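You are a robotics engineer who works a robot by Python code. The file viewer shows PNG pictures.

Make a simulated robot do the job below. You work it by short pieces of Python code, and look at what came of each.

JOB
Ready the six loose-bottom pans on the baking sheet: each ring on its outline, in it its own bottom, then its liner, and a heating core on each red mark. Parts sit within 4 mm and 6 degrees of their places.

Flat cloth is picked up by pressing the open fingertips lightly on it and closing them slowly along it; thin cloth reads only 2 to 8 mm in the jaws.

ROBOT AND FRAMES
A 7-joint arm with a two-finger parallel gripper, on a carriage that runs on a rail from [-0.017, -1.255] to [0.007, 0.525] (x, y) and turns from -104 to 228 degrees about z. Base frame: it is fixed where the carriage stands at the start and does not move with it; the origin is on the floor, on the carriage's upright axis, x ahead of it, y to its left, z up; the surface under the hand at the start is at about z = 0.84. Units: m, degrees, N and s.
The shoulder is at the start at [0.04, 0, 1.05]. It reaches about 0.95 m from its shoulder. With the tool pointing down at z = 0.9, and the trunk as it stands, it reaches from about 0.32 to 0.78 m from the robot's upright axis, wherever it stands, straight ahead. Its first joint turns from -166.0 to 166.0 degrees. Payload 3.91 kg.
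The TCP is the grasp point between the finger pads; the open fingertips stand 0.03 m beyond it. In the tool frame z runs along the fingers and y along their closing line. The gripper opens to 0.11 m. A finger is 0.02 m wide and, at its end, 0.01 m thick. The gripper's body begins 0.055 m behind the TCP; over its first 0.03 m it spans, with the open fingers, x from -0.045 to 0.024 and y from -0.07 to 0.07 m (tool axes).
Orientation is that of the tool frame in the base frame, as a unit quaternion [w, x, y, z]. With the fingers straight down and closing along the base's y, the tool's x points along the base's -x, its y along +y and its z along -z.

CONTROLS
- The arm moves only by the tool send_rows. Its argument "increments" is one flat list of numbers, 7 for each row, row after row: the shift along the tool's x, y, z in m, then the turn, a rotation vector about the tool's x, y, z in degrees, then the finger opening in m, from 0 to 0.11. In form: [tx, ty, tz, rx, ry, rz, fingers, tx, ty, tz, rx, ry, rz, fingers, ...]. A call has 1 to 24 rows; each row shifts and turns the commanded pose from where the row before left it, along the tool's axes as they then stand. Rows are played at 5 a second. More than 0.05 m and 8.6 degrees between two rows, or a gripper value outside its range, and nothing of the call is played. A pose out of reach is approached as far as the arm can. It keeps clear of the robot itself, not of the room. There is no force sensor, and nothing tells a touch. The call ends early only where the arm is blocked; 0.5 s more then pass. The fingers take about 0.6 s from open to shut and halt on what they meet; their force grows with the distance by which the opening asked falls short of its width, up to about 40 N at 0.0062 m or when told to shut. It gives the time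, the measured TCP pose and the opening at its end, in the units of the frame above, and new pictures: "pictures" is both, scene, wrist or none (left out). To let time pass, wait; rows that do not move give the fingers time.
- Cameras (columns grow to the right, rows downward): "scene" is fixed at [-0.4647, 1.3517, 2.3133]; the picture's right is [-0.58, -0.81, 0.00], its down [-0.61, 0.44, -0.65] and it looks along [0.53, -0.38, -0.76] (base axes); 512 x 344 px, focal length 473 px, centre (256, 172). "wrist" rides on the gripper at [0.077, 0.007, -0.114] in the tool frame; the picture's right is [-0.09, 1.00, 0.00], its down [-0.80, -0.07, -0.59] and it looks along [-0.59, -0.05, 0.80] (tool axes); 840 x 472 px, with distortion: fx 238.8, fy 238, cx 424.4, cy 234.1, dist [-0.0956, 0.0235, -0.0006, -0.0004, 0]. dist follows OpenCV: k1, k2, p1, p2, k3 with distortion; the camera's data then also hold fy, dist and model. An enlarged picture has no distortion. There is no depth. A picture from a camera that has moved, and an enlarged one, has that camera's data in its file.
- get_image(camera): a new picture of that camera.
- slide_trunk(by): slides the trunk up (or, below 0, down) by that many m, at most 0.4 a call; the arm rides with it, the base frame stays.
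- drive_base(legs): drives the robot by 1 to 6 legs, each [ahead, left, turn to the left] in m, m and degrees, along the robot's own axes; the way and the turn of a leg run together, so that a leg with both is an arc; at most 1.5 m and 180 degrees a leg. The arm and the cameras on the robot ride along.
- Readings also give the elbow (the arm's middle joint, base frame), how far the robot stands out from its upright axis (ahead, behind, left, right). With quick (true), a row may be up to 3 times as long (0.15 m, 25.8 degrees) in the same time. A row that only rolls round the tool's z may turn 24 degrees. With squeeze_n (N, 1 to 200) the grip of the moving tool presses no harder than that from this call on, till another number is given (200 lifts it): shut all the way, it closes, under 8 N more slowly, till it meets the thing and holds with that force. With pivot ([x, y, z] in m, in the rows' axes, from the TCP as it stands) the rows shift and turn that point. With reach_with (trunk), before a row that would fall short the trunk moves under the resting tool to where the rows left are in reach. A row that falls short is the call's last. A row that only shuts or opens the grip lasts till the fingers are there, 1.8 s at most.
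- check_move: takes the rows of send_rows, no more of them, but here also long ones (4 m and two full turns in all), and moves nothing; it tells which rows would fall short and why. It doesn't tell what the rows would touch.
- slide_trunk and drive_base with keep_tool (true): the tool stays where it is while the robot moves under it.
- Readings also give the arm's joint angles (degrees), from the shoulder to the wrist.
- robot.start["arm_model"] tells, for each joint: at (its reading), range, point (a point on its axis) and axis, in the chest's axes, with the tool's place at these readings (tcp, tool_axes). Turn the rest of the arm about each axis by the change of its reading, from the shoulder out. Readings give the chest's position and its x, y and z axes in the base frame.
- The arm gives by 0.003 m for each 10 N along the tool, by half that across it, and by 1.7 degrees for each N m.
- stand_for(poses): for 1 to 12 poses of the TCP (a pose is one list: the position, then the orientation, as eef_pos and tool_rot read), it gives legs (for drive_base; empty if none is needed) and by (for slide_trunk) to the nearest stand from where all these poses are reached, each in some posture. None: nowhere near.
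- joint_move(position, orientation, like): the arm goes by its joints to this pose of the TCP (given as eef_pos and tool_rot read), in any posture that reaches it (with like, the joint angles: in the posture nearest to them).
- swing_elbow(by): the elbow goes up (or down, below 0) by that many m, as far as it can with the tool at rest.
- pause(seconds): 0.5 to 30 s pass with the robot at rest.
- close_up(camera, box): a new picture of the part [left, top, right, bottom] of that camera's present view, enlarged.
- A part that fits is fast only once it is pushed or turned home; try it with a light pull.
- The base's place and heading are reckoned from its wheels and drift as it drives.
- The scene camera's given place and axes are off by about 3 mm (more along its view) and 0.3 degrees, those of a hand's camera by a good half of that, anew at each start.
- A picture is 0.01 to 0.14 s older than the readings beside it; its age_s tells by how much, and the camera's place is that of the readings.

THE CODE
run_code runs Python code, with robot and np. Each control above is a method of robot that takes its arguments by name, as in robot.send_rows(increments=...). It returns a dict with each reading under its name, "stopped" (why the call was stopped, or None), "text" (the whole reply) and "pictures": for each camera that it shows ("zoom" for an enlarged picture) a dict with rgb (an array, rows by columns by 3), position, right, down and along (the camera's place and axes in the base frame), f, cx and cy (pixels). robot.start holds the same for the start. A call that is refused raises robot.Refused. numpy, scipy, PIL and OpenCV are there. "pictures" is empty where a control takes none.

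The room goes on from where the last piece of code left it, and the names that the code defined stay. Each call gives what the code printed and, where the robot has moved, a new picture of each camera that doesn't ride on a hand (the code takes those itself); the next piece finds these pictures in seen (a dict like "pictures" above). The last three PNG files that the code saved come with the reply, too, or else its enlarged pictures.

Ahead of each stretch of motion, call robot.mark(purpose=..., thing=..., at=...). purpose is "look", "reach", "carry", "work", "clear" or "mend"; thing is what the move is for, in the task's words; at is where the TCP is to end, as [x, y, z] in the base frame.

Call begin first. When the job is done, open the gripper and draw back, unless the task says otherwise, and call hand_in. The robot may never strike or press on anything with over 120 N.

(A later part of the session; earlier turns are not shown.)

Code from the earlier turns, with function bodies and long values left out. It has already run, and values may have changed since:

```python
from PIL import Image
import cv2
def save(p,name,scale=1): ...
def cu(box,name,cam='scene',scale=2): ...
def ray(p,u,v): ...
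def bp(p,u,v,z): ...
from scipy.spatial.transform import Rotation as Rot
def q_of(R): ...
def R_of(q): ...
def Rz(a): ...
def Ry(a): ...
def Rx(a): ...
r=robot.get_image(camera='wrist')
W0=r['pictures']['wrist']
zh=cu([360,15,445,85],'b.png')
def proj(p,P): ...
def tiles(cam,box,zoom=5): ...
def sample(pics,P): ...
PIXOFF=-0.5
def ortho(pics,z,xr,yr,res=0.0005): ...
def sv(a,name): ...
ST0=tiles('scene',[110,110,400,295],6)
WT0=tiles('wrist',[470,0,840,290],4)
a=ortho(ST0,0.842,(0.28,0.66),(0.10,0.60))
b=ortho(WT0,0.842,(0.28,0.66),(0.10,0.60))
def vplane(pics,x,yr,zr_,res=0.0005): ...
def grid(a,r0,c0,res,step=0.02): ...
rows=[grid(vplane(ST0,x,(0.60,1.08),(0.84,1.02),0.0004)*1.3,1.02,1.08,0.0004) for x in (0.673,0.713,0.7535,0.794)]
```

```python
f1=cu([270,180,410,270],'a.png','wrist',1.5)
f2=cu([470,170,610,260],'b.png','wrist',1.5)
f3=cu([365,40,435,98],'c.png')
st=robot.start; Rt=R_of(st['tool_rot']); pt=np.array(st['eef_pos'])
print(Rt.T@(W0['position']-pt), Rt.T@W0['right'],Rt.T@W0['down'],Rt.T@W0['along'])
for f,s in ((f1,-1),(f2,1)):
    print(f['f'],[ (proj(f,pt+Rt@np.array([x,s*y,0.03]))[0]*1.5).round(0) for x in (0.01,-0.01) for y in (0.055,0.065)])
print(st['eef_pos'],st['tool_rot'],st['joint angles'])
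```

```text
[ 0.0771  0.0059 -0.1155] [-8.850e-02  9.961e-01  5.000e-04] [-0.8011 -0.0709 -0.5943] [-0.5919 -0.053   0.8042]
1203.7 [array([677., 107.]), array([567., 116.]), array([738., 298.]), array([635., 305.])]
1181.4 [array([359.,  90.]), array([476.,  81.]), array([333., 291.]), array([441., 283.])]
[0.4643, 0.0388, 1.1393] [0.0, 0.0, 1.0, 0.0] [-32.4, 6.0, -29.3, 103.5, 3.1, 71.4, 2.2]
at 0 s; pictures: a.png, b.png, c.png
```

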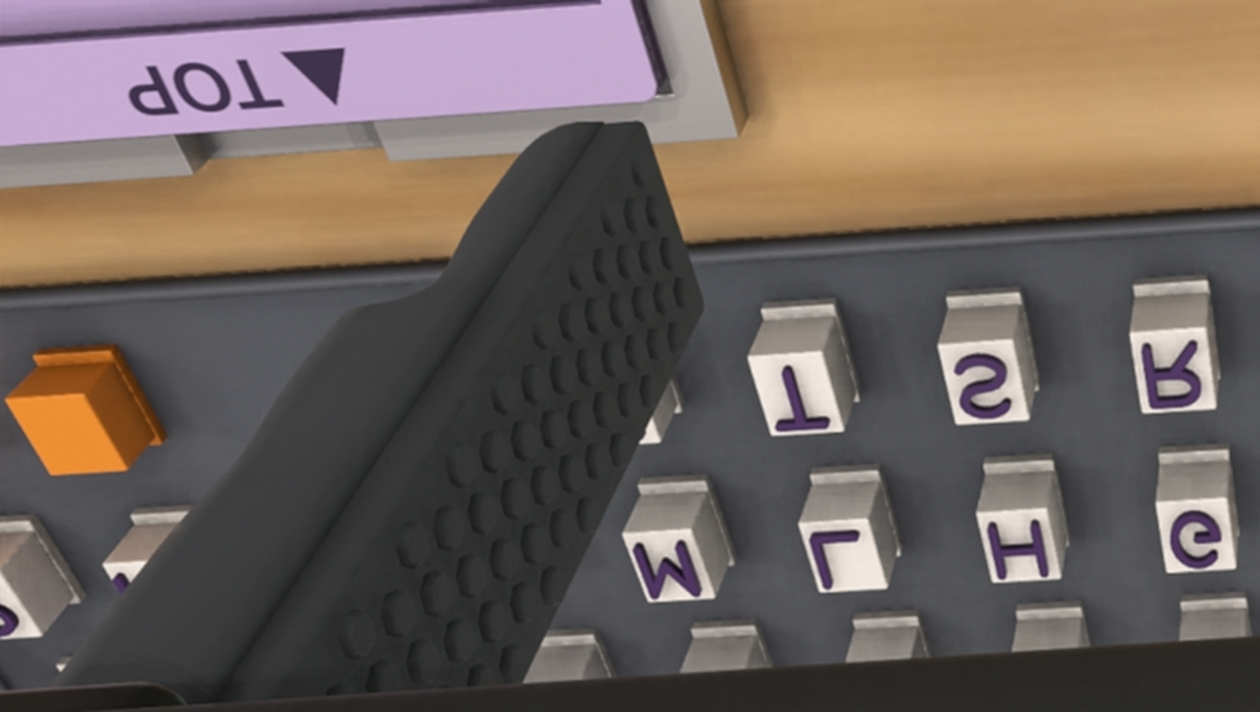

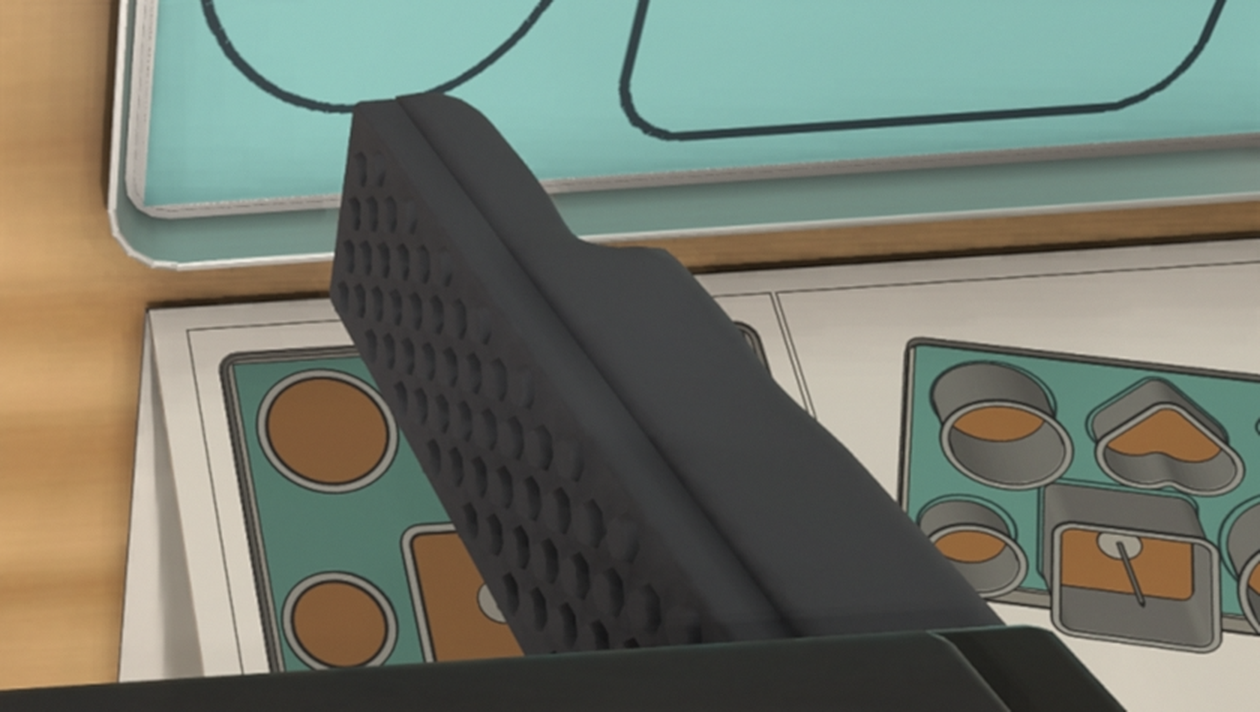

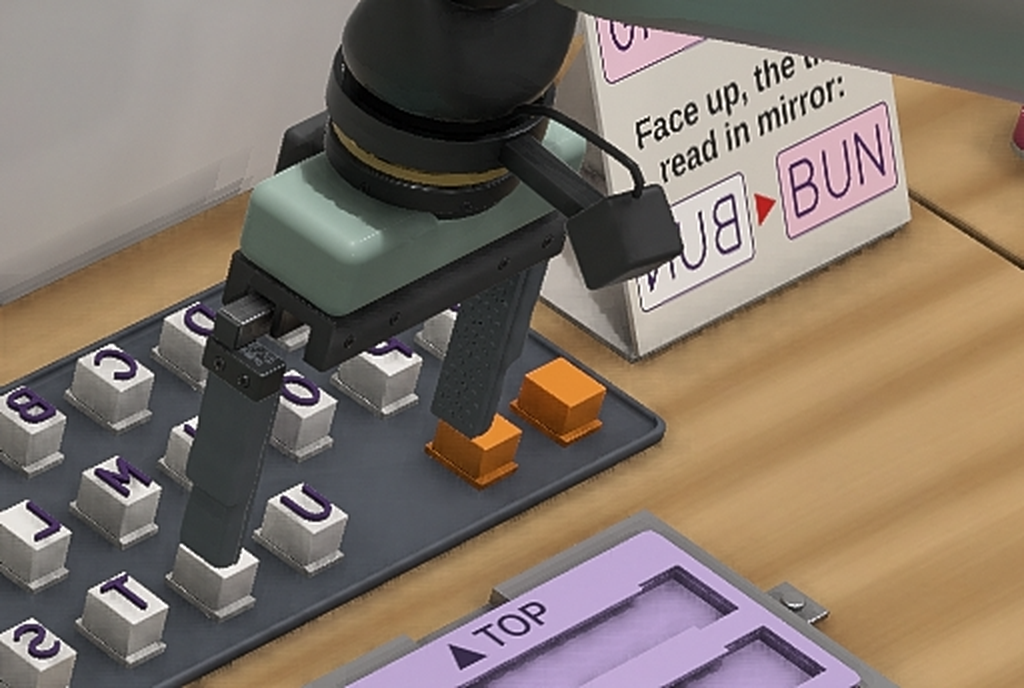

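```python
def toolplane(pics,pt,Rt,x,yr,zr_,res=0.0002):
    zs=np.arange(zr_[1],zr_[0],-res); ys=np.arange(yr[1],yr[0],-res)
    Z,Y=np.meshgrid(zs,ys,indexing='ij')
    P=np.stack([np.full_like(Z,x),Y,Z],-1)@Rt.T+pt
    return sample(pics,P)
a=toolplane([f1,f2],pt,Rt,0.01,(-0.09,0.09),(-0.05,0.04),0.00015)
sv(grid(a*2,0.04,0.09,0.00015,0.01),'a.png')
AM=robot.start['arm_model']
JA=np.array(AM['axis']); JA/=np.linalg.norm(JA,axis=1)[:,None]; JP=np.array(AM['point']); Q0=np.array(AM['at']); JR=np.array(AM['range'])
TCP0=np.array(AM['tcp']); TA0=np.array(AM['tool_axes']).T
def rod(a,t):
    K=np.array([[0,-a[2],a[1]],[a[2],0,-a[0]],[-a[1],a[0],0]]); return np.eye(3)+np.sin(t)*K+(1-np.cos(t))*K@K
def fk(q,chest=(np.zeros(3),np.eye(3)),full=False):
    p=chest[0].copy(); R=chest[1].copy(); pts=[];axs=[]
    for i in range(7):
        pts.append(p+R@JP[i]); axs.append(R@JA[i])
        Ri=rod(JA[i],np.radians(q[i]-Q0[i])); p=p+R@(JP[i]-Ri@JP[i]); R=R@Ri
    if full: return p+R@TCP0,R@TA0,np.array(pts),np.array(axs)
    return p+R@TCP0,R@TA0
def ik(p,R,q,chest,it=80):
    q=np.array(q,float)
    for k in range(it):
        pp,RR,pts,axs=fk(q,chest,True)
        e=np.r_[p-pp,0.2*Rot.from_matrix(R@RR.T).as_rotvec()]
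        if np.linalg.norm(e)<1e-5: break
        J=np.vstack([np.cross(axs,pp-pts).T,0.2*axs.T])
        for _ in range(3):
            dq=np.degrees(J.T@np.linalg.solve(J@J.T+1e-4*np.eye(6),e))
            bad=((q+dq<JR[:,0])&(q<=JR[:,0]+1e-6))|((q+dq>JR[:,1])&(q>=JR[:,1]-1e-6))
            if not bad.any(): break
            J[:,bad]=0
        dq*=min(1,12/max(np.abs(dq).max(),1e-9)); q=np.clip(q+dq,JR[:,0],JR[:,1])
    return q,np.linalg.norm(e)
print(fk(np.zeros(7),full=True))
r=robot.check_move(increments=[-0.33,0,0.2,0,0,0,0.11]); print(r)
```

```text
(array([ 3.99610868e-02, -2.45965640e-05,  9.45005114e-01]), array([[ 9.99999997e-01, -1.95927098e-04,  8.26766358e-05],
       [ 1.95923824e-04,  1.00000000e+00,  3.95983675e-05],
       [-8.26843942e-05, -3.95821691e-05,  9.99999996e-01]]), array([[ 4.00000000e-02,  0.00000000e+00, -1.60000000e-01],
       [ 4.00000000e-02,  0.00000000e+00,  0.00000000e+00],
       [ 3.99803359e-02, -3.13900546e-05,  1.14014247e-01],
       [ 7.77610350e-02, -2.16288398e-05,  3.79972005e-01],
       [ 3.99219975e-02,  1.85100295e-05,  4.95207874e-01],
       [ 3.99402997e-02,  6.72120779e-05,  7.40005111e-01],
       [ 3.99499255e-02, -2.99423436e-05,  8.10005115e-01]]), array([[ 0.00000000e+00,  0.00000000e+00, -1.00000000e+00],
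       [-5.39971286e-05,  9.99999999e-01,  0.00000000e+00],
       [ 4.81910914e-06,  1.95095190e-05,  1.00000000e+00],
       [-2.50499300e-05,  9.99999998e-01, -5.01383485e-05],
       [ 3.31226600e-05,  4.26691899e-05,  9.99999999e-01],
       [-1.85015665e-04,  9.99999982e-01, -3.95830705e-05],
       [ 8.26766358e-05,  3.95983675e-05,  9.99999996e-01]]))
{'stopped': None, 'text': 'would fall short: row 1 (row 1: the arm is stretched; short by 0.022 m and 0.0 degrees; no clear posture reaches the last pose from here; it does with the tool turned by [21.0, -21.0, 0.0] degrees about the base axes; with reach_with the robot looks for a place from which the rows are in reach)', 'would fall short': 'row 1 (row 1: the arm is stretched; short by 0.022 m and 0.0 degrees; no clear posture reaches the last pose from here; it does with the tool turned by [21.0, -21.0, 0.0] degrees about the base axes; with reach_with the robot looks for a place from which the rows are in reach)', 'pictures': {}}
at 0 s; pictures: scene, a.png
```

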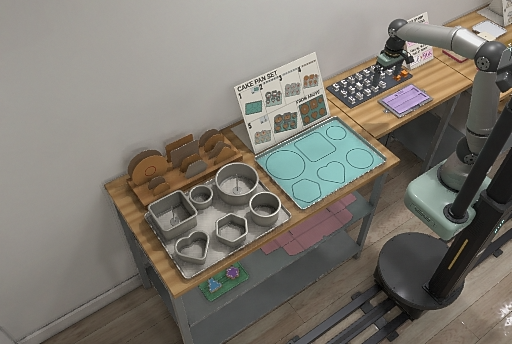

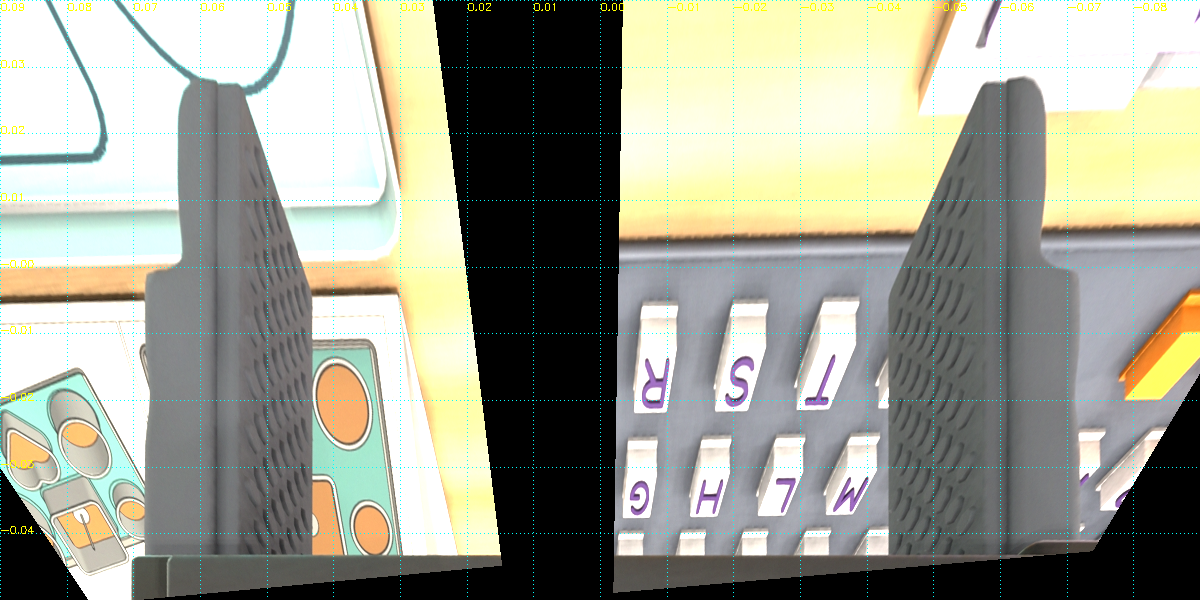

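```python
for dx in (0.296,0.30,0.303,0.306,0.309,0.312):
    r=robot.check_move(increments=[-dx,0,0.2,0,0,0,0.11]); print(dx,np.linalg.norm([0.4643+dx-0.04,0.0385,1.1443-1.049]).round(4),r['text'][:110])
robot.mark(purpose='reach',thing='rings on the tray',at=[0.471,0.565,1.139])
r=robot.drive_base(legs=[[0.0072,0.53,0]]); print(r['text']); last=r
r=robot.get_image(camera='wrist'); W1=r['pictures']['wrist']; save(W1,'a.png',1.5)
```

```text
0.296 0.7276 every row is in reach
0.3 0.7316 every row is in reach
0.303 0.7345 every row is in reach
0.306 0.7375 every row is in reach
0.309 0.7405 every row is in reach
0.312 0.7434 every row is in reach
time: 3.1
eef_pos: [0.472, 0.563, 1.1407]
tool_rot: [0.0, 0.005, 1.0, 0.0]
opening: 0.1099
joint angles: [-32.4, 6.0, -29.3, 103.4, 3.1, 71.4, 2.2]
elbow: [0.1166, 0.5486, 1.4247]
trunk travel left (down, up): [-0.495, 0.095]
robot x, y, heading: [0.0079, 0.5235, -0.5]
stands out: [0.509, 0.209, 0.275, 1.994]
chest position: [0.0067, 0.529, 1.0495]
chest axes: [[1.0, -0.0089, 0.0], [0.0089, 1.0, 0.0002], [0.0, -0.0002, 1.0]]
at 3 s; pictures: scene, a.png
```

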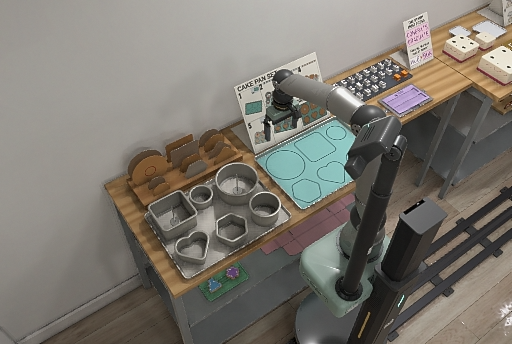

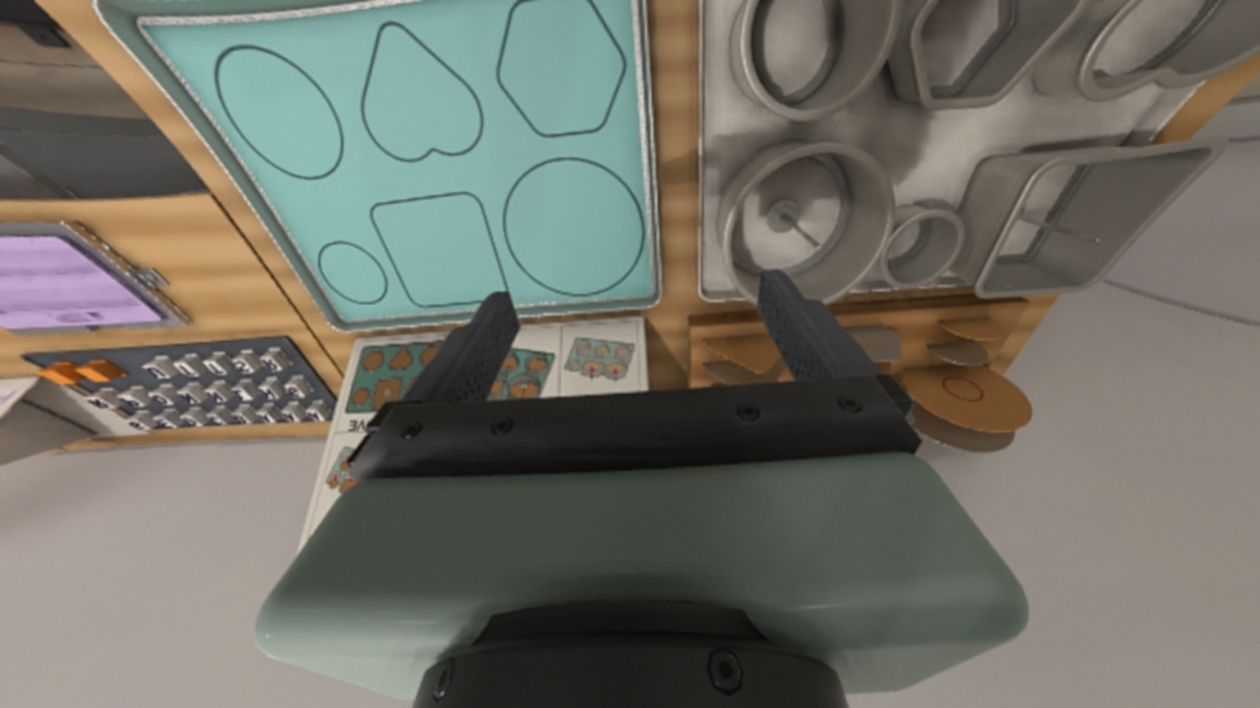

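```python
WT1=tiles('wrist',[60,0,830,310],4); print(len(WT1))
R1=R_of(last['tool_rot']); p1=np.array(last['eef_pos'])
print(R1.T@(W1['position']-p1), R1.T@W1['right'],R1.T@W1['down'],R1.T@W1['along'])
b=ortho(WT0,0.842,(0.28,0.66),(0.10,0.60)); c=ortho(WT1,0.842,(0.28,0.66),(0.10,0.60))
sv(c,'a.png'); sv(np.stack([b[...,1],c[...,1],c[...,1]],-1),'b.png')
sv(grid(ortho(WT1,0.918,(0.28,0.72),(0.56,1.10)),0.72,1.10,0.0005),'c.png')
```

```text
15
[ 0.07717014  0.00662865 -0.1145    ] [-8.82433389e-02  9.96132217e-01  7.00000000e-04] [-0.80114596 -0.07059227 -0.5943    ] [-0.59196042 -0.0530832   0.8043    ]
at 3 s; pictures: a.png, b.png, c.png
```

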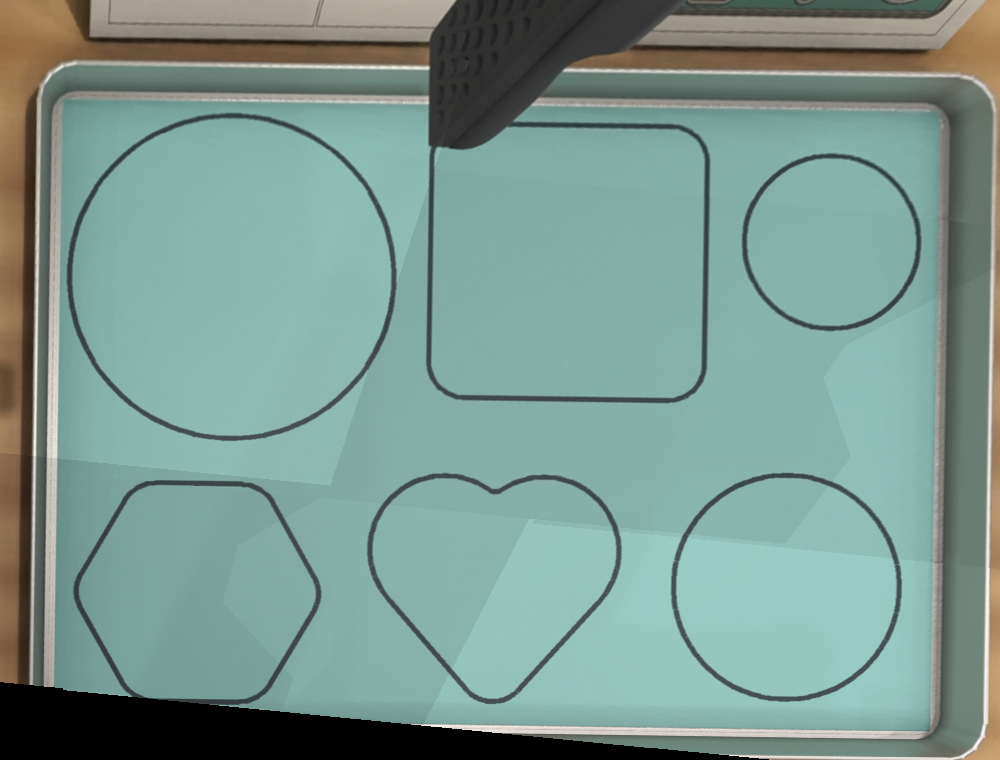

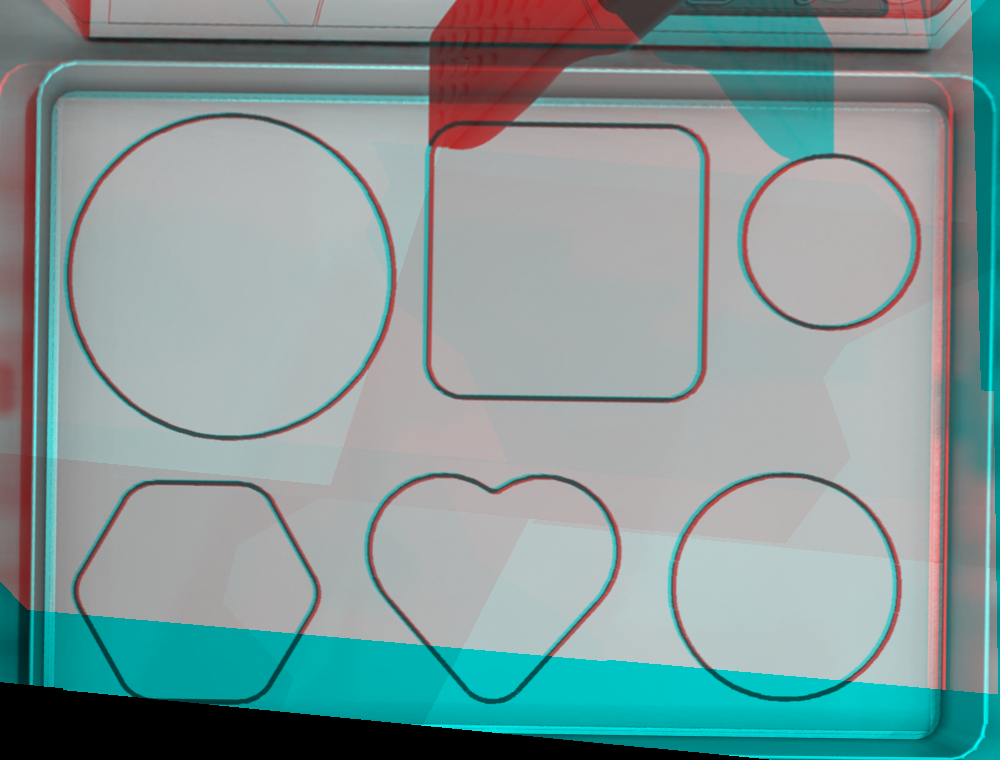

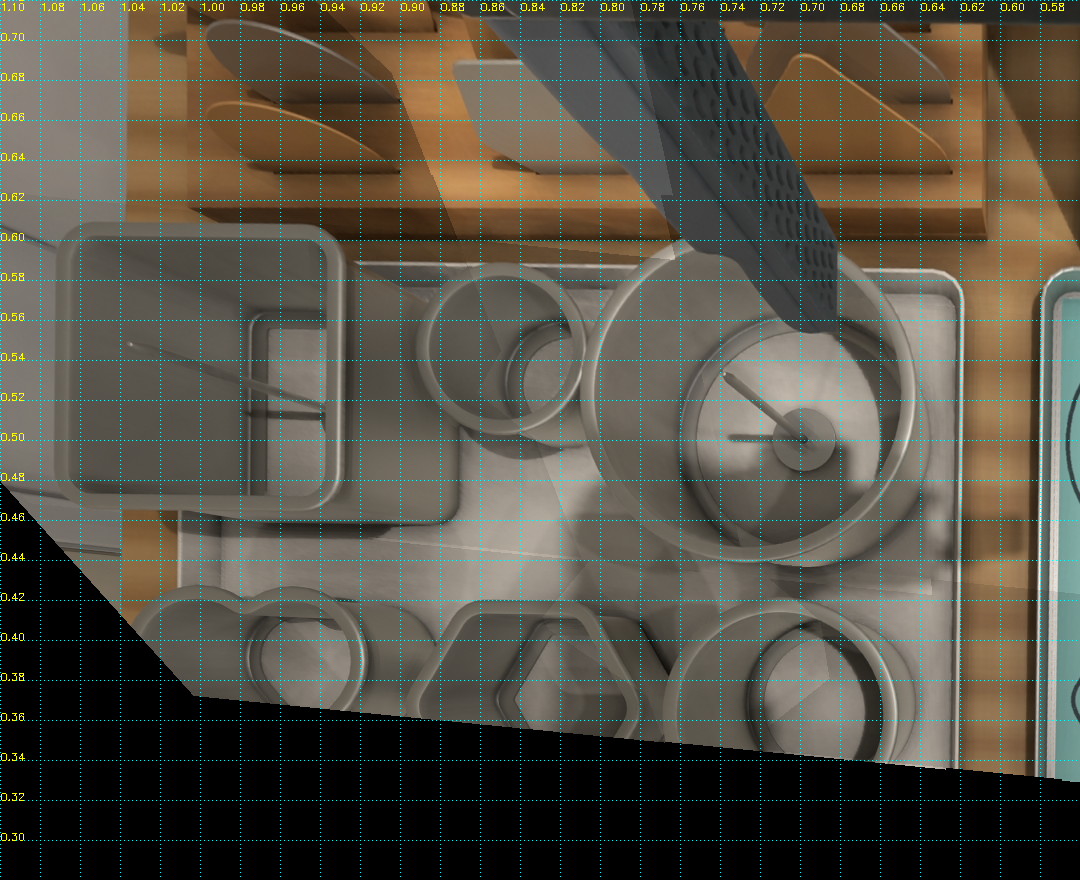

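```python
from scipy.optimize import least_squares
from scipy.ndimage import gaussian_filter1d, gaussian_filter
def hullcurve(cs,rs,ds=0.002):
    # convex chain of circles (ccw); returns pts,normals
    P=[];N=[]; n=len(cs); ang=[]
    for i in range(n):
        d=cs[(i+1)%n]-cs[i]; L=np.linalg.norm(d); ang.append(np.arctan2(d[1],d[0])-np.arccos((rs[i]-rs[(i+1)%n])/L))
    for i in range(n):
        a0=ang[i-1]; a1=ang[i]; da=(a1-a0)%(2*np.pi); m=max(3,int(da*0.012/ds))
        for a in a0+da*(np.arange(m)+0.5)/m:
            nn=np.array([np.cos(a),np.sin(a)]); P.append(cs[i]+rs[i]*nn); N.append(nn)
        nn=np.array([np.cos(a1),np.sin(a1)]); A=cs[i]+rs[i]*nn; B=cs[(i+1)%n]+rs[(i+1)%n]*nn; m=int(0.07/ds)
        for t in (np.arange(m)+0.5)/m: P.append(A+(B-A)*t); N.append(nn)
    return np.array(P),np.array(N)
def shape(kind,prm,off=0.0):
    if kind in('big','med','small'):
        a=np.linspace(0,2*np.pi,180,endpoint=False); N=np.c_[np.cos(a),np.sin(a)]; return N*(prm[0]+off),N
    if kind=='sq':
        h,rc=prm; cs=np.array([[1,1],[-1,1],[-1,-1],[1,-1]])*(h-rc); return hullcurve(cs,[rc+off]*4)
    if kind=='hex':
        h,rc=prm; a=np.radians(30+60*np.arange(6)); cs=np.c_[np.cos(a),np.sin(a)]*(h-rc)/np.cos(np.pi/6); return hullcurve(cs,[rc+off]*6,0.003)
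    if kind=='heart':  # origin: lobes' centre line minus 0.018; tip towards -x
        rl,w,L,rt=prm; x0=0.018; cL=np.array([x0,w]); cT=np.array([x0-L,0]); d=cT-cL; a1=(np.arctan2(d[1],d[0])-np.arccos((rl-rt)/np.linalg.norm(d)))%(2*np.pi)
        a0=-np.arcsin(min(0.99,w/(rl+max(off,0))))+0.12; P=[];N=[]
        for a in np.linspace(a0,a1,50): nn=np.array([np.cos(a),np.sin(a)]); P.append(cL+(rl+off)*nn); N.append(nn)
        A=cL+(rl+off)*nn; B=cT+(rt+off)*nn
        for t in np.linspace(0.02,0.98,30): P.append(A+(B-A)*t); N.append(nn)
        for a in np.linspace(a1,np.pi,7)[:-1]: n2=np.array([np.cos(a),np.sin(a)]); P.append(cT+(rt+off)*n2); N.append(n2)
        P=np.array(P);N=np.array(N); return np.vstack([P,P[::-1]*[1,-1]]),np.vstack([N,N[::-1]*[1,-1]])
def r2(a): c,s=np.cos(a),np.sin(a); return np.array([[c,-s],[s,c]])
def ridge_pts(pics,kind,prm,pose,z,w=0.006):
    P,N=shape(kind,prm); R=r2(pose[2]); P=P@R.T+pose[:2]; N=N@R.T
    t=np.arange(-w,w+1e-9,0.0001); G=P[:,None]+N[:,None]*t[None,:,None]
    I=sample(pics,np.concatenate([G,np.full(G.shape[:2]+(1,),z)],-1))[...,1]
    out=[];idx=[]
    for i in range(len(P)):
        s=gaussian_filter1d(I[i],3); j=s.argmin(); bg=np.median(s)
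        if j<15 or j>len(t)-16 or s.min()<5 or bg<70 or s[j]>0.7*bg or min(s[max(j-20,0)],s[min(j+20,len(t)-1)])<0.8*bg: continue
        ww=np.clip((bg+s[j])/2-s[j-15:j+16],0,None); out.append(P[i]+N[i]*(t[j-15:j+16]@ww/ww.sum())); idx.append(i)
    return np.array(out),np.array(idx)
def fit_outline(pics,kind,prm,pose,z,fitprm=True):
    pose=np.array(pose,float); prm=np.array(prm,float); rnd=kind in('big','med','small')
    for it in range(3):
        Q,idx=ridge_pts(pics,kind,prm,pose,z,0.008 if it==0 else 0.004)
        def res(x):
            P,N=shape(kind,x[3:] if fitprm else prm); R=r2(x[2]); P=P@R.T+x[:2]; N=N@R.T
            j=((Q[:,None]-P[None])**2).sum(-1).argmin(1)
            return np.r_[((Q-P[j])*N[j]).sum(1)*1000,x[2]*(1 if rnd else 0)]
        s=least_squares(res,np.r_[pose,prm] if fitprm else pose,loss='soft_l1',f_scale=0.2,x_scale=0.001,diff_step=None); pose=s.x[:3]
        if fitprm: prm=s.x[3:]
    return pose,prm,len(Q),np.sqrt(np.mean(s.fun**2))
G0=dict(big=([0.081],[0.522,0.484,0]),sq=([0.0685,0.018],[0.529,0.316,-0.012]),small=([0.0435],[0.539,0.185,0]),hex=([0.0545,0.016],[0.364,0.501,-0.012]),heart=([0.037,0.025,0.062,0.014],[0.367,0.353,-0.012]),med=([0.0565],[0.366,0.207,0]))
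OUT={}
for k,(prm,pose) in G0.items():
    for nm,pics,dx in (('W1',WT1,0),('W0',WT0,0),('S',ST0,0.003)):
        o=fit_outline(pics,k,prm,np.array(pose)+[dx,0,0],0.8435); OUT[k,nm]=o
        print(k,nm,(o[0][:2]*1000).round(1),np.degrees(o[0][2]).round(2),(o[1]*1000).round(2),o[2],round(o[3],2))
```

```text
big W1 [521.4 484.7] 0.0 [80.63] 180 0.18
big W0 [521.6 484.6] -0.0 [80.55] 180 0.15
big S [524.8 486.8] 0.89 [80.67] 180 0.11
sq W1 [528.8 317.1] -0.94 [68.47 17.95] 161 0.19
sq W0 [529.1 317.4] -0.74 [68.33 17.89] 176 0.19
sq S [531.8 319.6] -1.06 [68.37 17.73] 176 0.09
small W1 [538.6 185.9] -0.94 [43.24] 180 0.16
small W0 [539.1 186.4] 0.12 [43.2] 166 0.15
small S [541.3 189. ] 0.82 [43.22] 180 0.13
hex W1 [364.  501.8] -0.89 [54.52 18.56] 135 0.09
hex W0 [364.4 501.3] -0.75 [54.5  18.34] 91 0.09
hex S [367.2 504.3] -1.01 [54.45 18.55] 162 0.09
code12:24: RuntimeWarning: invalid value encountered in arccos
  rl,w,L,rt=prm; x0=0.018; cL=np.array([x0,w]); cT=np.array([x0-L,0]); d=cT-cL; a1=(np.arctan2(d[1],d[0])-np.arccos((rl-rt)/np.linalg.norm(d)))%(2*np.pi)
heart W1 [366.9 354.1] -0.89 [37.1  24.84 57.79 17.34] 172 0.09
heart W0 [367.5 353.8] -0.84 [  37.11   24.76 1026.18 -623.96] 131 0.09
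heart S [369.8 357.1] -1.04 [37.15 24.63 57.87 17.43] 171 0.09
med W1 [366.7 208.4] 0.07 [56.04] 180 0.16
med W0 [367.3 208.3] -0.09 [56.05] 137 0.12
med S [369.2 211.8] -0.94 [55.98] 180 0.11
at 3 s; pictures: none, as the robot has not moved
```

```python
g1=cu([465,85,625,215],'a.png','wrist',1.5)
g2=cu([470,0,620,85],'b.png','wrist',1.5)
g3=cu([590,190,720,310],'c.png','wrist',1.5)
```

```text
at 3 s; pictures: a.png, b.png, c.png
```

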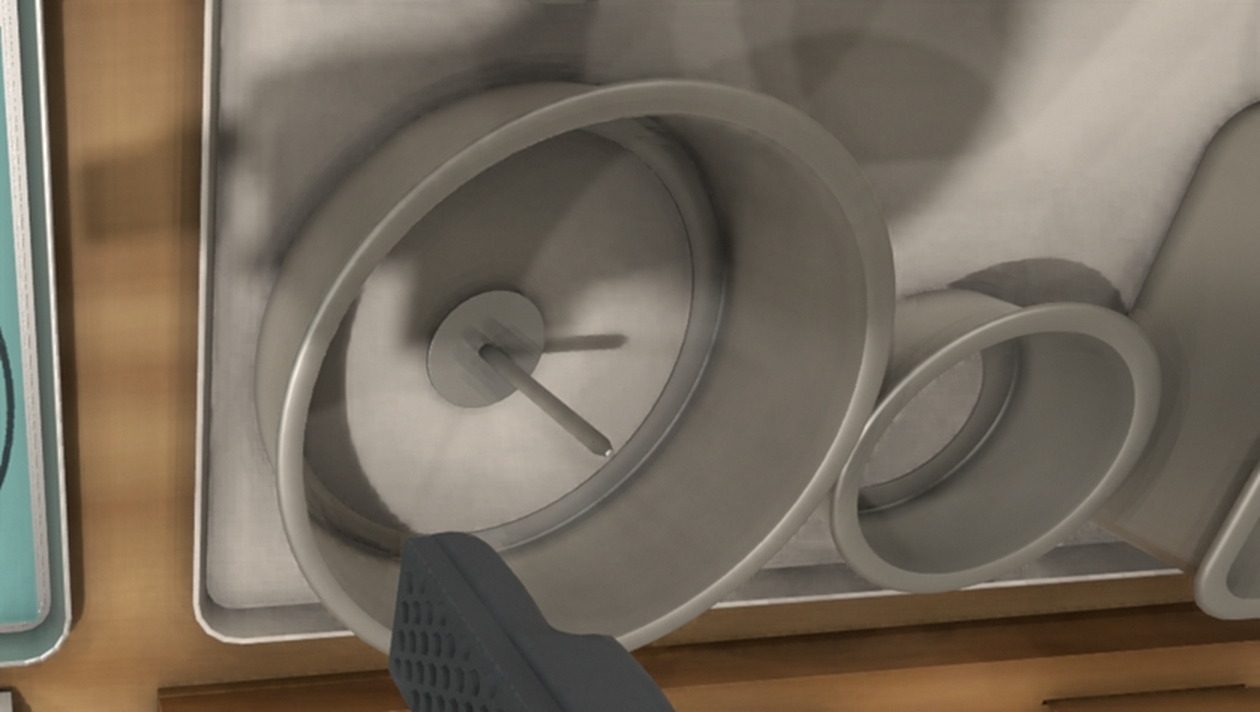

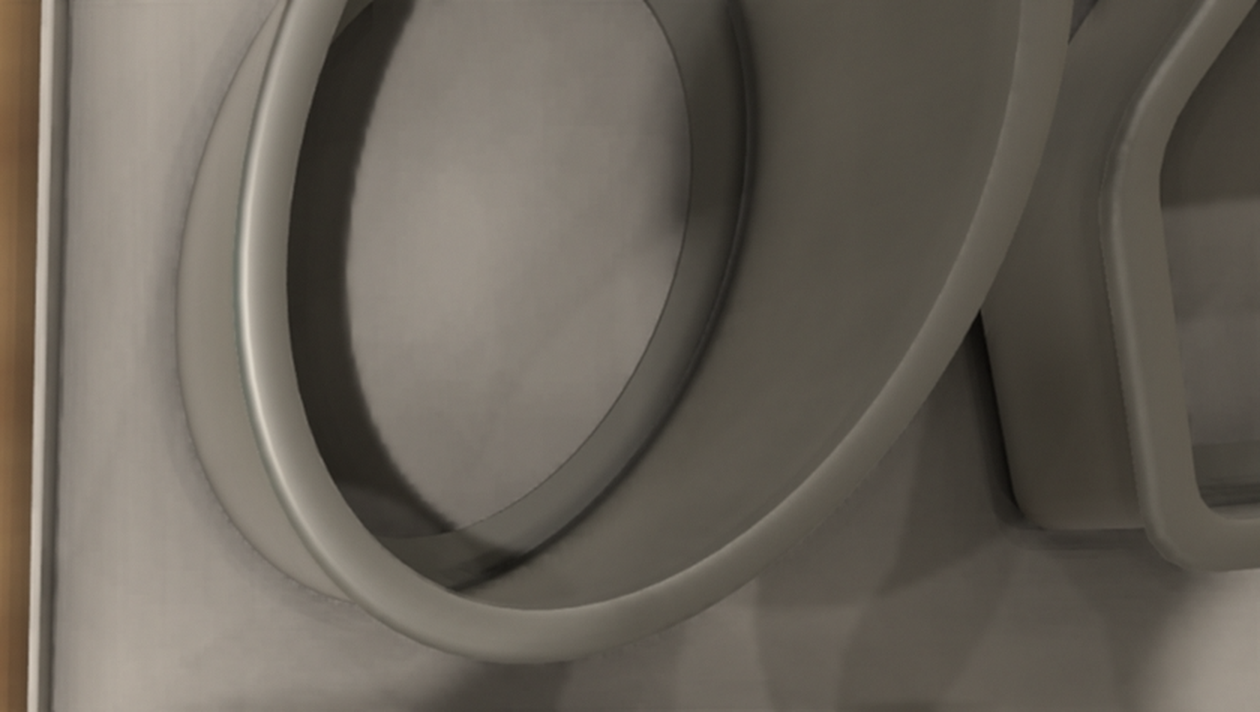

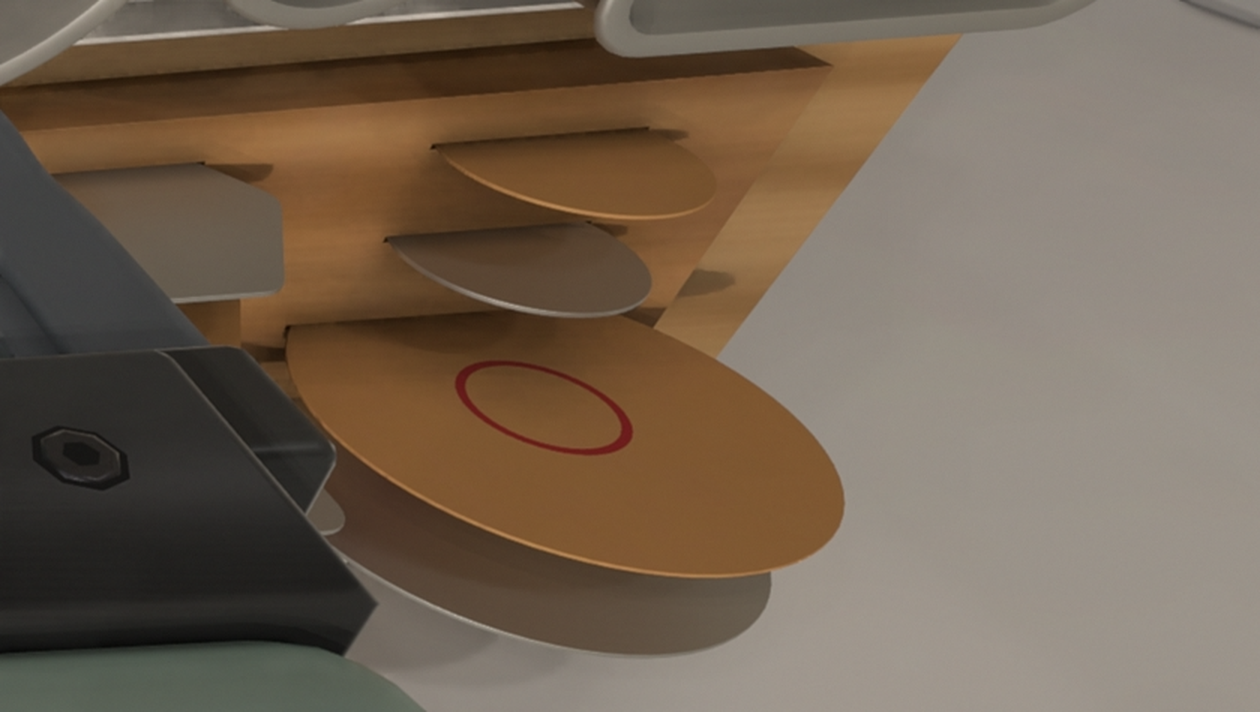

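```python
import copy
PRM={k:(OUT[k,'W1'][1]+OUT[k,'S'][1])/2 for k in G0}
TGT={k:np.r_[OUT[k,'W1'][0][:2],np.radians(-0.9)] for k in G0}
ZM=0.8435
def fixcam(p,dR,dt,about):
    q=dict(p); q['position']=dR@(np.array(p['position'])-about)+about+dt
    for k in('right','down','along'): q[k]=dR@np.array(p[k])
    return q
SC=(Rz(0.13),np.array([-0.0029,-0.0028,0]),np.array([0.45,0.35,0.84]))
def fixS(pics): return [fixcam(p,*SC) for p in pics]
S0=fixS(ST0)
def gray(pics,G): 
    I=sample(pics,G); return I
def find_edges(pics,P,M,w,thr=3.0,sig=0.0002,step=0.0001,sign=0,prior=True):
    t=np.arange(-w-0.0008,w+0.0008+1e-9,step); G=P[:,None]+M[:,None]*t[None,:,None]
    I=sample(pics,G); valid=(I.sum(-1)>0).all(1)
    D=gaussian_filter1d(np.log(I+12),sig/step,axis=1,order=1)*(0.001/step)*100
    g=np.sqrt((D**2).mean(-1)) if sign==0 else np.clip(sign*D.mean(-1),0,None)
    g2=g*(np.abs(t)<=w)*(np.exp(-0.5*(t/(0.8*w))**2) if prior else 1); j=g2.argmax(1); i=np.arange(len(P)); j=np.clip(j,1,len(t)-2)
    a,b,c=g[i,j-1],g[i,j],g[i,j+1]; ok=valid&(b>thr)&(b>=a)&(b>=c); tt=t[j]+step*np.clip(0.5*(a-c)/np.minimum(a-2*b+c,-1e-9),-1,1)
    return tt,ok,b
def unit(v): return v/np.linalg.norm(v,axis=-1,keepdims=True)
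RP=dict(ob=-0.0018,rb=0.0032,ol=-0.0135,ow=-0.005)
HT=dict(big=0.076,sq=0.076,med=0.076,small=0.051,hex=0.051,heart=0.051)
def inside(kind,off,Q):
    P,N=shape(kind,PRM[kind],off); j=((Q[:,None]-P[None])**2).sum(-1).argmin(1); return ((Q-P[j])*N[j]).sum(1)
def ring_curves(kind,p,R,C,rp,H,which=('in','out','lip')):
    out={}
    def w3(P,z): return np.c_[P,np.full(len(P),z)]@R.T+p
    P,N=shape(kind,PRM[kind],rp['ob']); B=w3(P,H-rp['rb']); N3=np.c_[N,np.zeros(len(N))]@R.T; T=np.cross(R[:,2],N3)
    m=unit(np.cross(T,B-C)); m*=np.sign((m*N3).sum(1))[:,None]
    if 'out' in which: out['out']=(B+m*rp['rb'],m)
    if 'in' in which: out['in']=(B-m*rp['rb'],m)
    for nm,o,z in(('lip','ol',0.0003),('wall','ow',0.0015)):
        if nm in which:
            P,N=shape(kind,PRM[kind],rp[o]); L=w3(P,z); N3=np.c_[N,np.zeros(len(N))]@R.T; T=np.cross(R[:,2],N3)
            m=unit(np.cross(T,L-C)); m*=np.sign((m*N3).sum(1))[:,None]; out[nm]=(L,m)
    return out
def ring_vis(kind,p,R,C,H,L):
    Ll=(L-p)@R; Cl=(C-p)@R; Q=Ll+(Cl-Ll)*((H-0.003-Ll[:,2:3])/(Cl[2]-Ll[:,2:3])); return inside(kind,-0.008,Q[:,:2])<0
def overlay(pics,curves,name,scale=1.0,center=None,half=None):
    # virtual camera looking at the curves
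    C=np.array(pics[0]['position']); A=np.vstack([c[0] for c in curves]); al=unit(A.mean(0)-C if center is None else center-C); ri=unit(np.array(pics[0]['right'])-al*(al@pics[0]['right'])); dn=np.cross(al,ri)
    uv=np.c_[(A-C)@ri,(A-C)@dn]/((A-C)@al)[:,None]; m=np.abs(uv).max(0)*1.15 if half is None else np.array(half); f=min(600/m[0],400/m[1])*scale; Wd,Ht=int(2*m[0]*f),int(2*m[1]*f)
    U,V=np.meshgrid(np.arange(Wd)+.5-Wd/2,np.arange(Ht)+.5-Ht/2); im=np.clip(sample(pics,C+0.3*(al+ri*U[...,None]/f+dn*V[...,None]/f))*1.25,0,255).astype(np.uint8).copy()
    cam=dict(position=C,right=ri,down=dn,along=al,f=f,cx=Wd/2,cy=Ht/2)
    for c in curves:
        for u,v in proj(cam,c[0]): cv2.circle(im,(int((u-.5)*16),int((v-.5)*16)),16,c[1],-1,cv2.LINE_AA,4)
    if name: sv(im,name)
    return im,cam
def fit_ring(kind,views,x0,free,rp=None,H=None,ws=(0.003,0.002,0.001,0.0007),which=('in','out','lip'),mask=None,R0_=np.eye(3)):
    rp=dict(rp or RP); v0=dict(x=x0[0],y=x0[1],z=x0[2],rx=0.,ry=0.,rz=x0[3] if len(x0)>3 else 0.,H=H or HT[kind],**rp); val=dict(v0)
    def get(x):
        v=dict(val); v.update(zip(free,x)); return v,np.array([v['x'],v['y'],v['z']]),Rot.from_rotvec([v['rx'],v['ry'],0]).as_matrix()@Rz(np.degrees(v['rz']))@R0_
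    x=np.array([val[k] for k in free])
    for w in ws:
        v,p,R=get(x); obs=[]
        for pics in views:
            C=np.array(pics[0]['position']); cv=ring_curves(kind,p,R,C,v,v['H'],which); o={}
            sc=np.linalg.norm(C-p)>1
            for nm,(P,M) in cv.items():
                t,ok,g=find_edges(pics,P,M,max(w,0.0012) if sc else w,sig=0.0004 if sc else 0.0002,thr=6)
                if nm in('lip','wall'): ok&=ring_vis(kind,p,R,C,v['H'],P)
                if mask is not None: ok&=mask(P,C)
                o[nm]=(P+M*t[:,None],M,ok)
            obs.append((C,o))
        def res(x):
            v,p,R=get(x); r=[]
            for C,o in obs:
                cv=ring_curves(kind,p,R,C,v,v['H'],which)
                for nm,(Q,M,ok) in o.items(): r.append(((cv[nm][0]-Q)*M).sum(1)[ok]*1000)
            return np.concatenate(r)
        s=least_squares(res,x,loss='cauchy',f_scale=max(w*150,0.15),x_scale=0.001); x=s.x
    v,p,R=get(x); v['p']=p; v['R']=R; v['med']=np.median(np.abs(s.fun)); v['n']=len(s.fun); v['obs']=obs
    return v
def show_ring(kind,v,pics,name,which=('in','out','lip'),scale=1.0,extra=[]):
    C=np.array(pics[0]['position']); cv=ring_curves(kind,v['p'],v['R'],C,v,v['H'],which)
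    return overlay(pics,[(c[0][ring_vis(kind,v['p'],v['R'],C,v['H'],c[0])] if n in('lip','wall') else c[0],(255,0,0) if n!='wall' else (255,255,0)) for n,c in cv.items()]+extra,name,scale)
def pv(v,keys): return {k:round(float(v[k])*(57.296 if k in('rx','ry','rz') else 1000),2) for k in keys}|{'med':round(v['med'],3),'n':v['n']}
fr=['x','y','H','ob','rb','ol']
for nm,views in (('W',[WT1]),('S',[S0])):
    v=fit_ring('big',views,[0.524,0.727,0.842],fr); print(nm,pv(v,fr)); show_ring('big',v,views[0],nm+'.png',which=('in','out','lip','wall'))
```

```text
W {'x': 523.28, 'y': 726.13, 'H': 80.34, 'ob': -0.24, 'rb': 3.47, 'ol': -14.0, 'med': np.float64(0.09), 'n': 213}
S {'x': 524.93, 'y': 724.36, 'H': 77.13, 'ob': -0.09, 'rb': 3.1, 'ol': -15.16, 'med': np.float64(0.061), 'n': 167}
at 3 s; pictures: W.png, S.png
```

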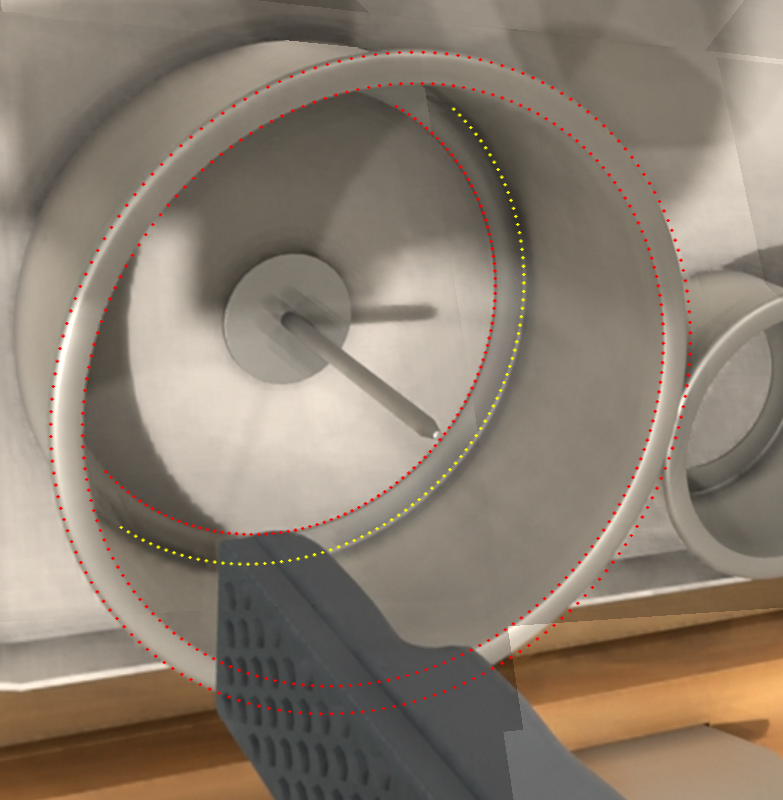

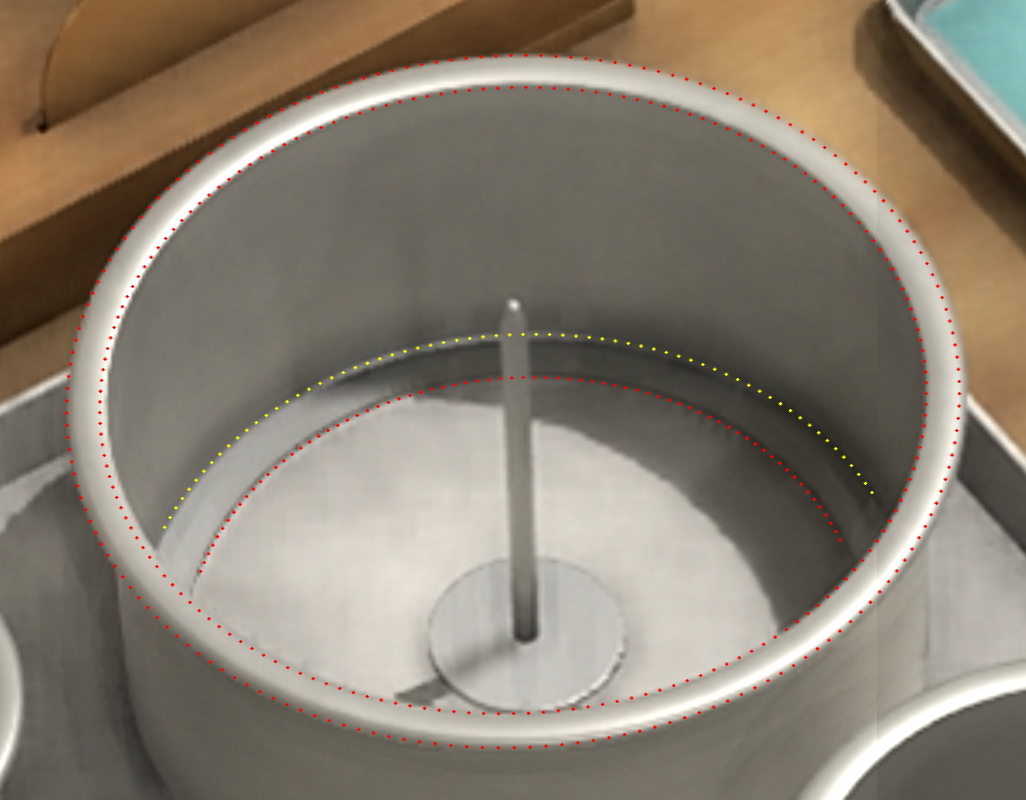

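```python
from scipy.ndimage import map_coordinates
def sample_prof(pics,G):
    n=len(G); out=np.zeros(G.shape,np.float32); ends=G[:,[0,-1]].reshape(-1,3); sc=[]
    for p in pics:
        uv=proj(p,ends); H,W=p['rgb'].shape[:2]; zz=(ends-np.array(p['position']))@np.array(p['along'])
        m=np.minimum(np.minimum(uv[:,0],W-1-uv[:,0]),np.minimum(uv[:,1],H-1-uv[:,1])); m=np.where(zz>0.01,m,-1).reshape(n,2).min(1); sc.append(np.where(m>1,m+p['f']*0.3,-1))
    sc=np.array(sc); b=sc.argmax(0); ok=sc.max(0)>0
    for i,p in enumerate(pics):
        s=ok&(b==i)
        if s.any(): out[s]=sample([p],G[s])
    return out
def find_edges(pics,P,M,w,thr=3.0,sig=0.0002,step=0.0001,sign=0,prior=True):
    t=np.arange(-w-0.0008,w+0.0008+1e-9,step); G=P[:,None]+M[:,None]*t[None,:,None]
    I=sample_prof(pics,G); valid=(I.sum(-1)>0).all(1)
    D=gaussian_filter1d(np.log(I+12),sig/step,axis=1,order=1)*(0.001/step)*100
    g=np.sqrt((D**2).mean(-1)) if sign==0 else np.clip(sign*D.mean(-1),0,None)
    g2=g*(np.abs(t)<=w)*(np.exp(-0.5*(t/(0.8*w))**2) if prior else 1); j=g2.argmax(1); i=np.arange(len(P)); j=np.clip(j,1,len(t)-2)
    for _ in range(3): j=np.clip(j+np.where(g[i,j+1]>g[i,j],1,np.where(g[i,j-1]>g[i,j],-1,0)),1,len(t)-2)
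    a,b,c=g[i,j-1],g[i,j],g[i,j+1]; ok=valid&(b>thr)&(b>=a)&(b>=c); tt=t[j]+step*np.clip(0.5*(a-c)/np.minimum(a-2*b+c,-1e-9),-1,1)
    return tt,ok,b
RP=dict(ob=-0.0004,rb=0.0032,ol=-0.0145,ow=-0.005)
TR={}
X0=dict(big=[0.524,0.725],sq=[0.539,1.002],small=[0.561,0.868],hex=[0.365,0.858],heart=[0.372,1.007],med=[0.365,0.709])
ims=[]
for k,x0 in X0.items():
    fr=['x','y']+(['rz'] if k in('sq','hex','heart') else [])
    v=fit_ring(k,[S0],x0+[0.842,-0.012],fr,H=HT[k]+0.002,ws=(0.006,0.004,0.002),which=('in','out'))
    fr2=fr+['H','ob','rb']
    v=fit_ring(k,[S0,WT1],[v['x'],v['y'],0.842,v['rz']],fr2,H=v['H'],ws=(0.003,0.002,0.001,0.0007),which=('in','out'))
    print(k,pv(v,fr2)); TR[k]=v
    ims.append(cv2.resize(show_ring(k,v,S0,None,('in','out','lip'))[0],(500,380)))
    if k=='big': show_ring(k,v,WT1,'b.png')
sv(np.vstack([np.hstack(ims[:3]),np.hstack(ims[3:])]),'a.png')
```

```text
big {'x': 522.49, 'y': 725.47, 'H': 80.82, 'ob': -0.55, 'rb': 3.11, 'med': np.float64(0.283), 'n': 625}
sq {'x': 536.59, 'y': 999.22, 'rz': -0.55, 'H': 80.13, 'ob': -0.53, 'rb': 3.3, 'med': np.float64(0.267), 'n': 624}
small {'x': 556.35, 'y': 868.95, 'H': 56.25, 'ob': -1.05, 'rb': 3.11, 'med': np.float64(0.301), 'n': 678}
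hex {'x': 363.56, 'y': 857.67, 'rz': -0.68, 'H': 55.41, 'ob': -0.51, 'rb': 3.07, 'med': np.float64(0.214), 'n': 469}
heart {'x': 371.78, 'y': 1007.23, 'rz': -0.7, 'H': 54.84, 'ob': -0.83, 'rb': 3.4, 'med': np.float64(0.184), 'n': 464}
med {'x': 361.75, 'y': 709.69, 'H': 80.65, 'ob': -0.64, 'rb': 3.21, 'med': np.float64(0.212), 'n': 506}
at 3 s; pictures: b.png, a.png
```

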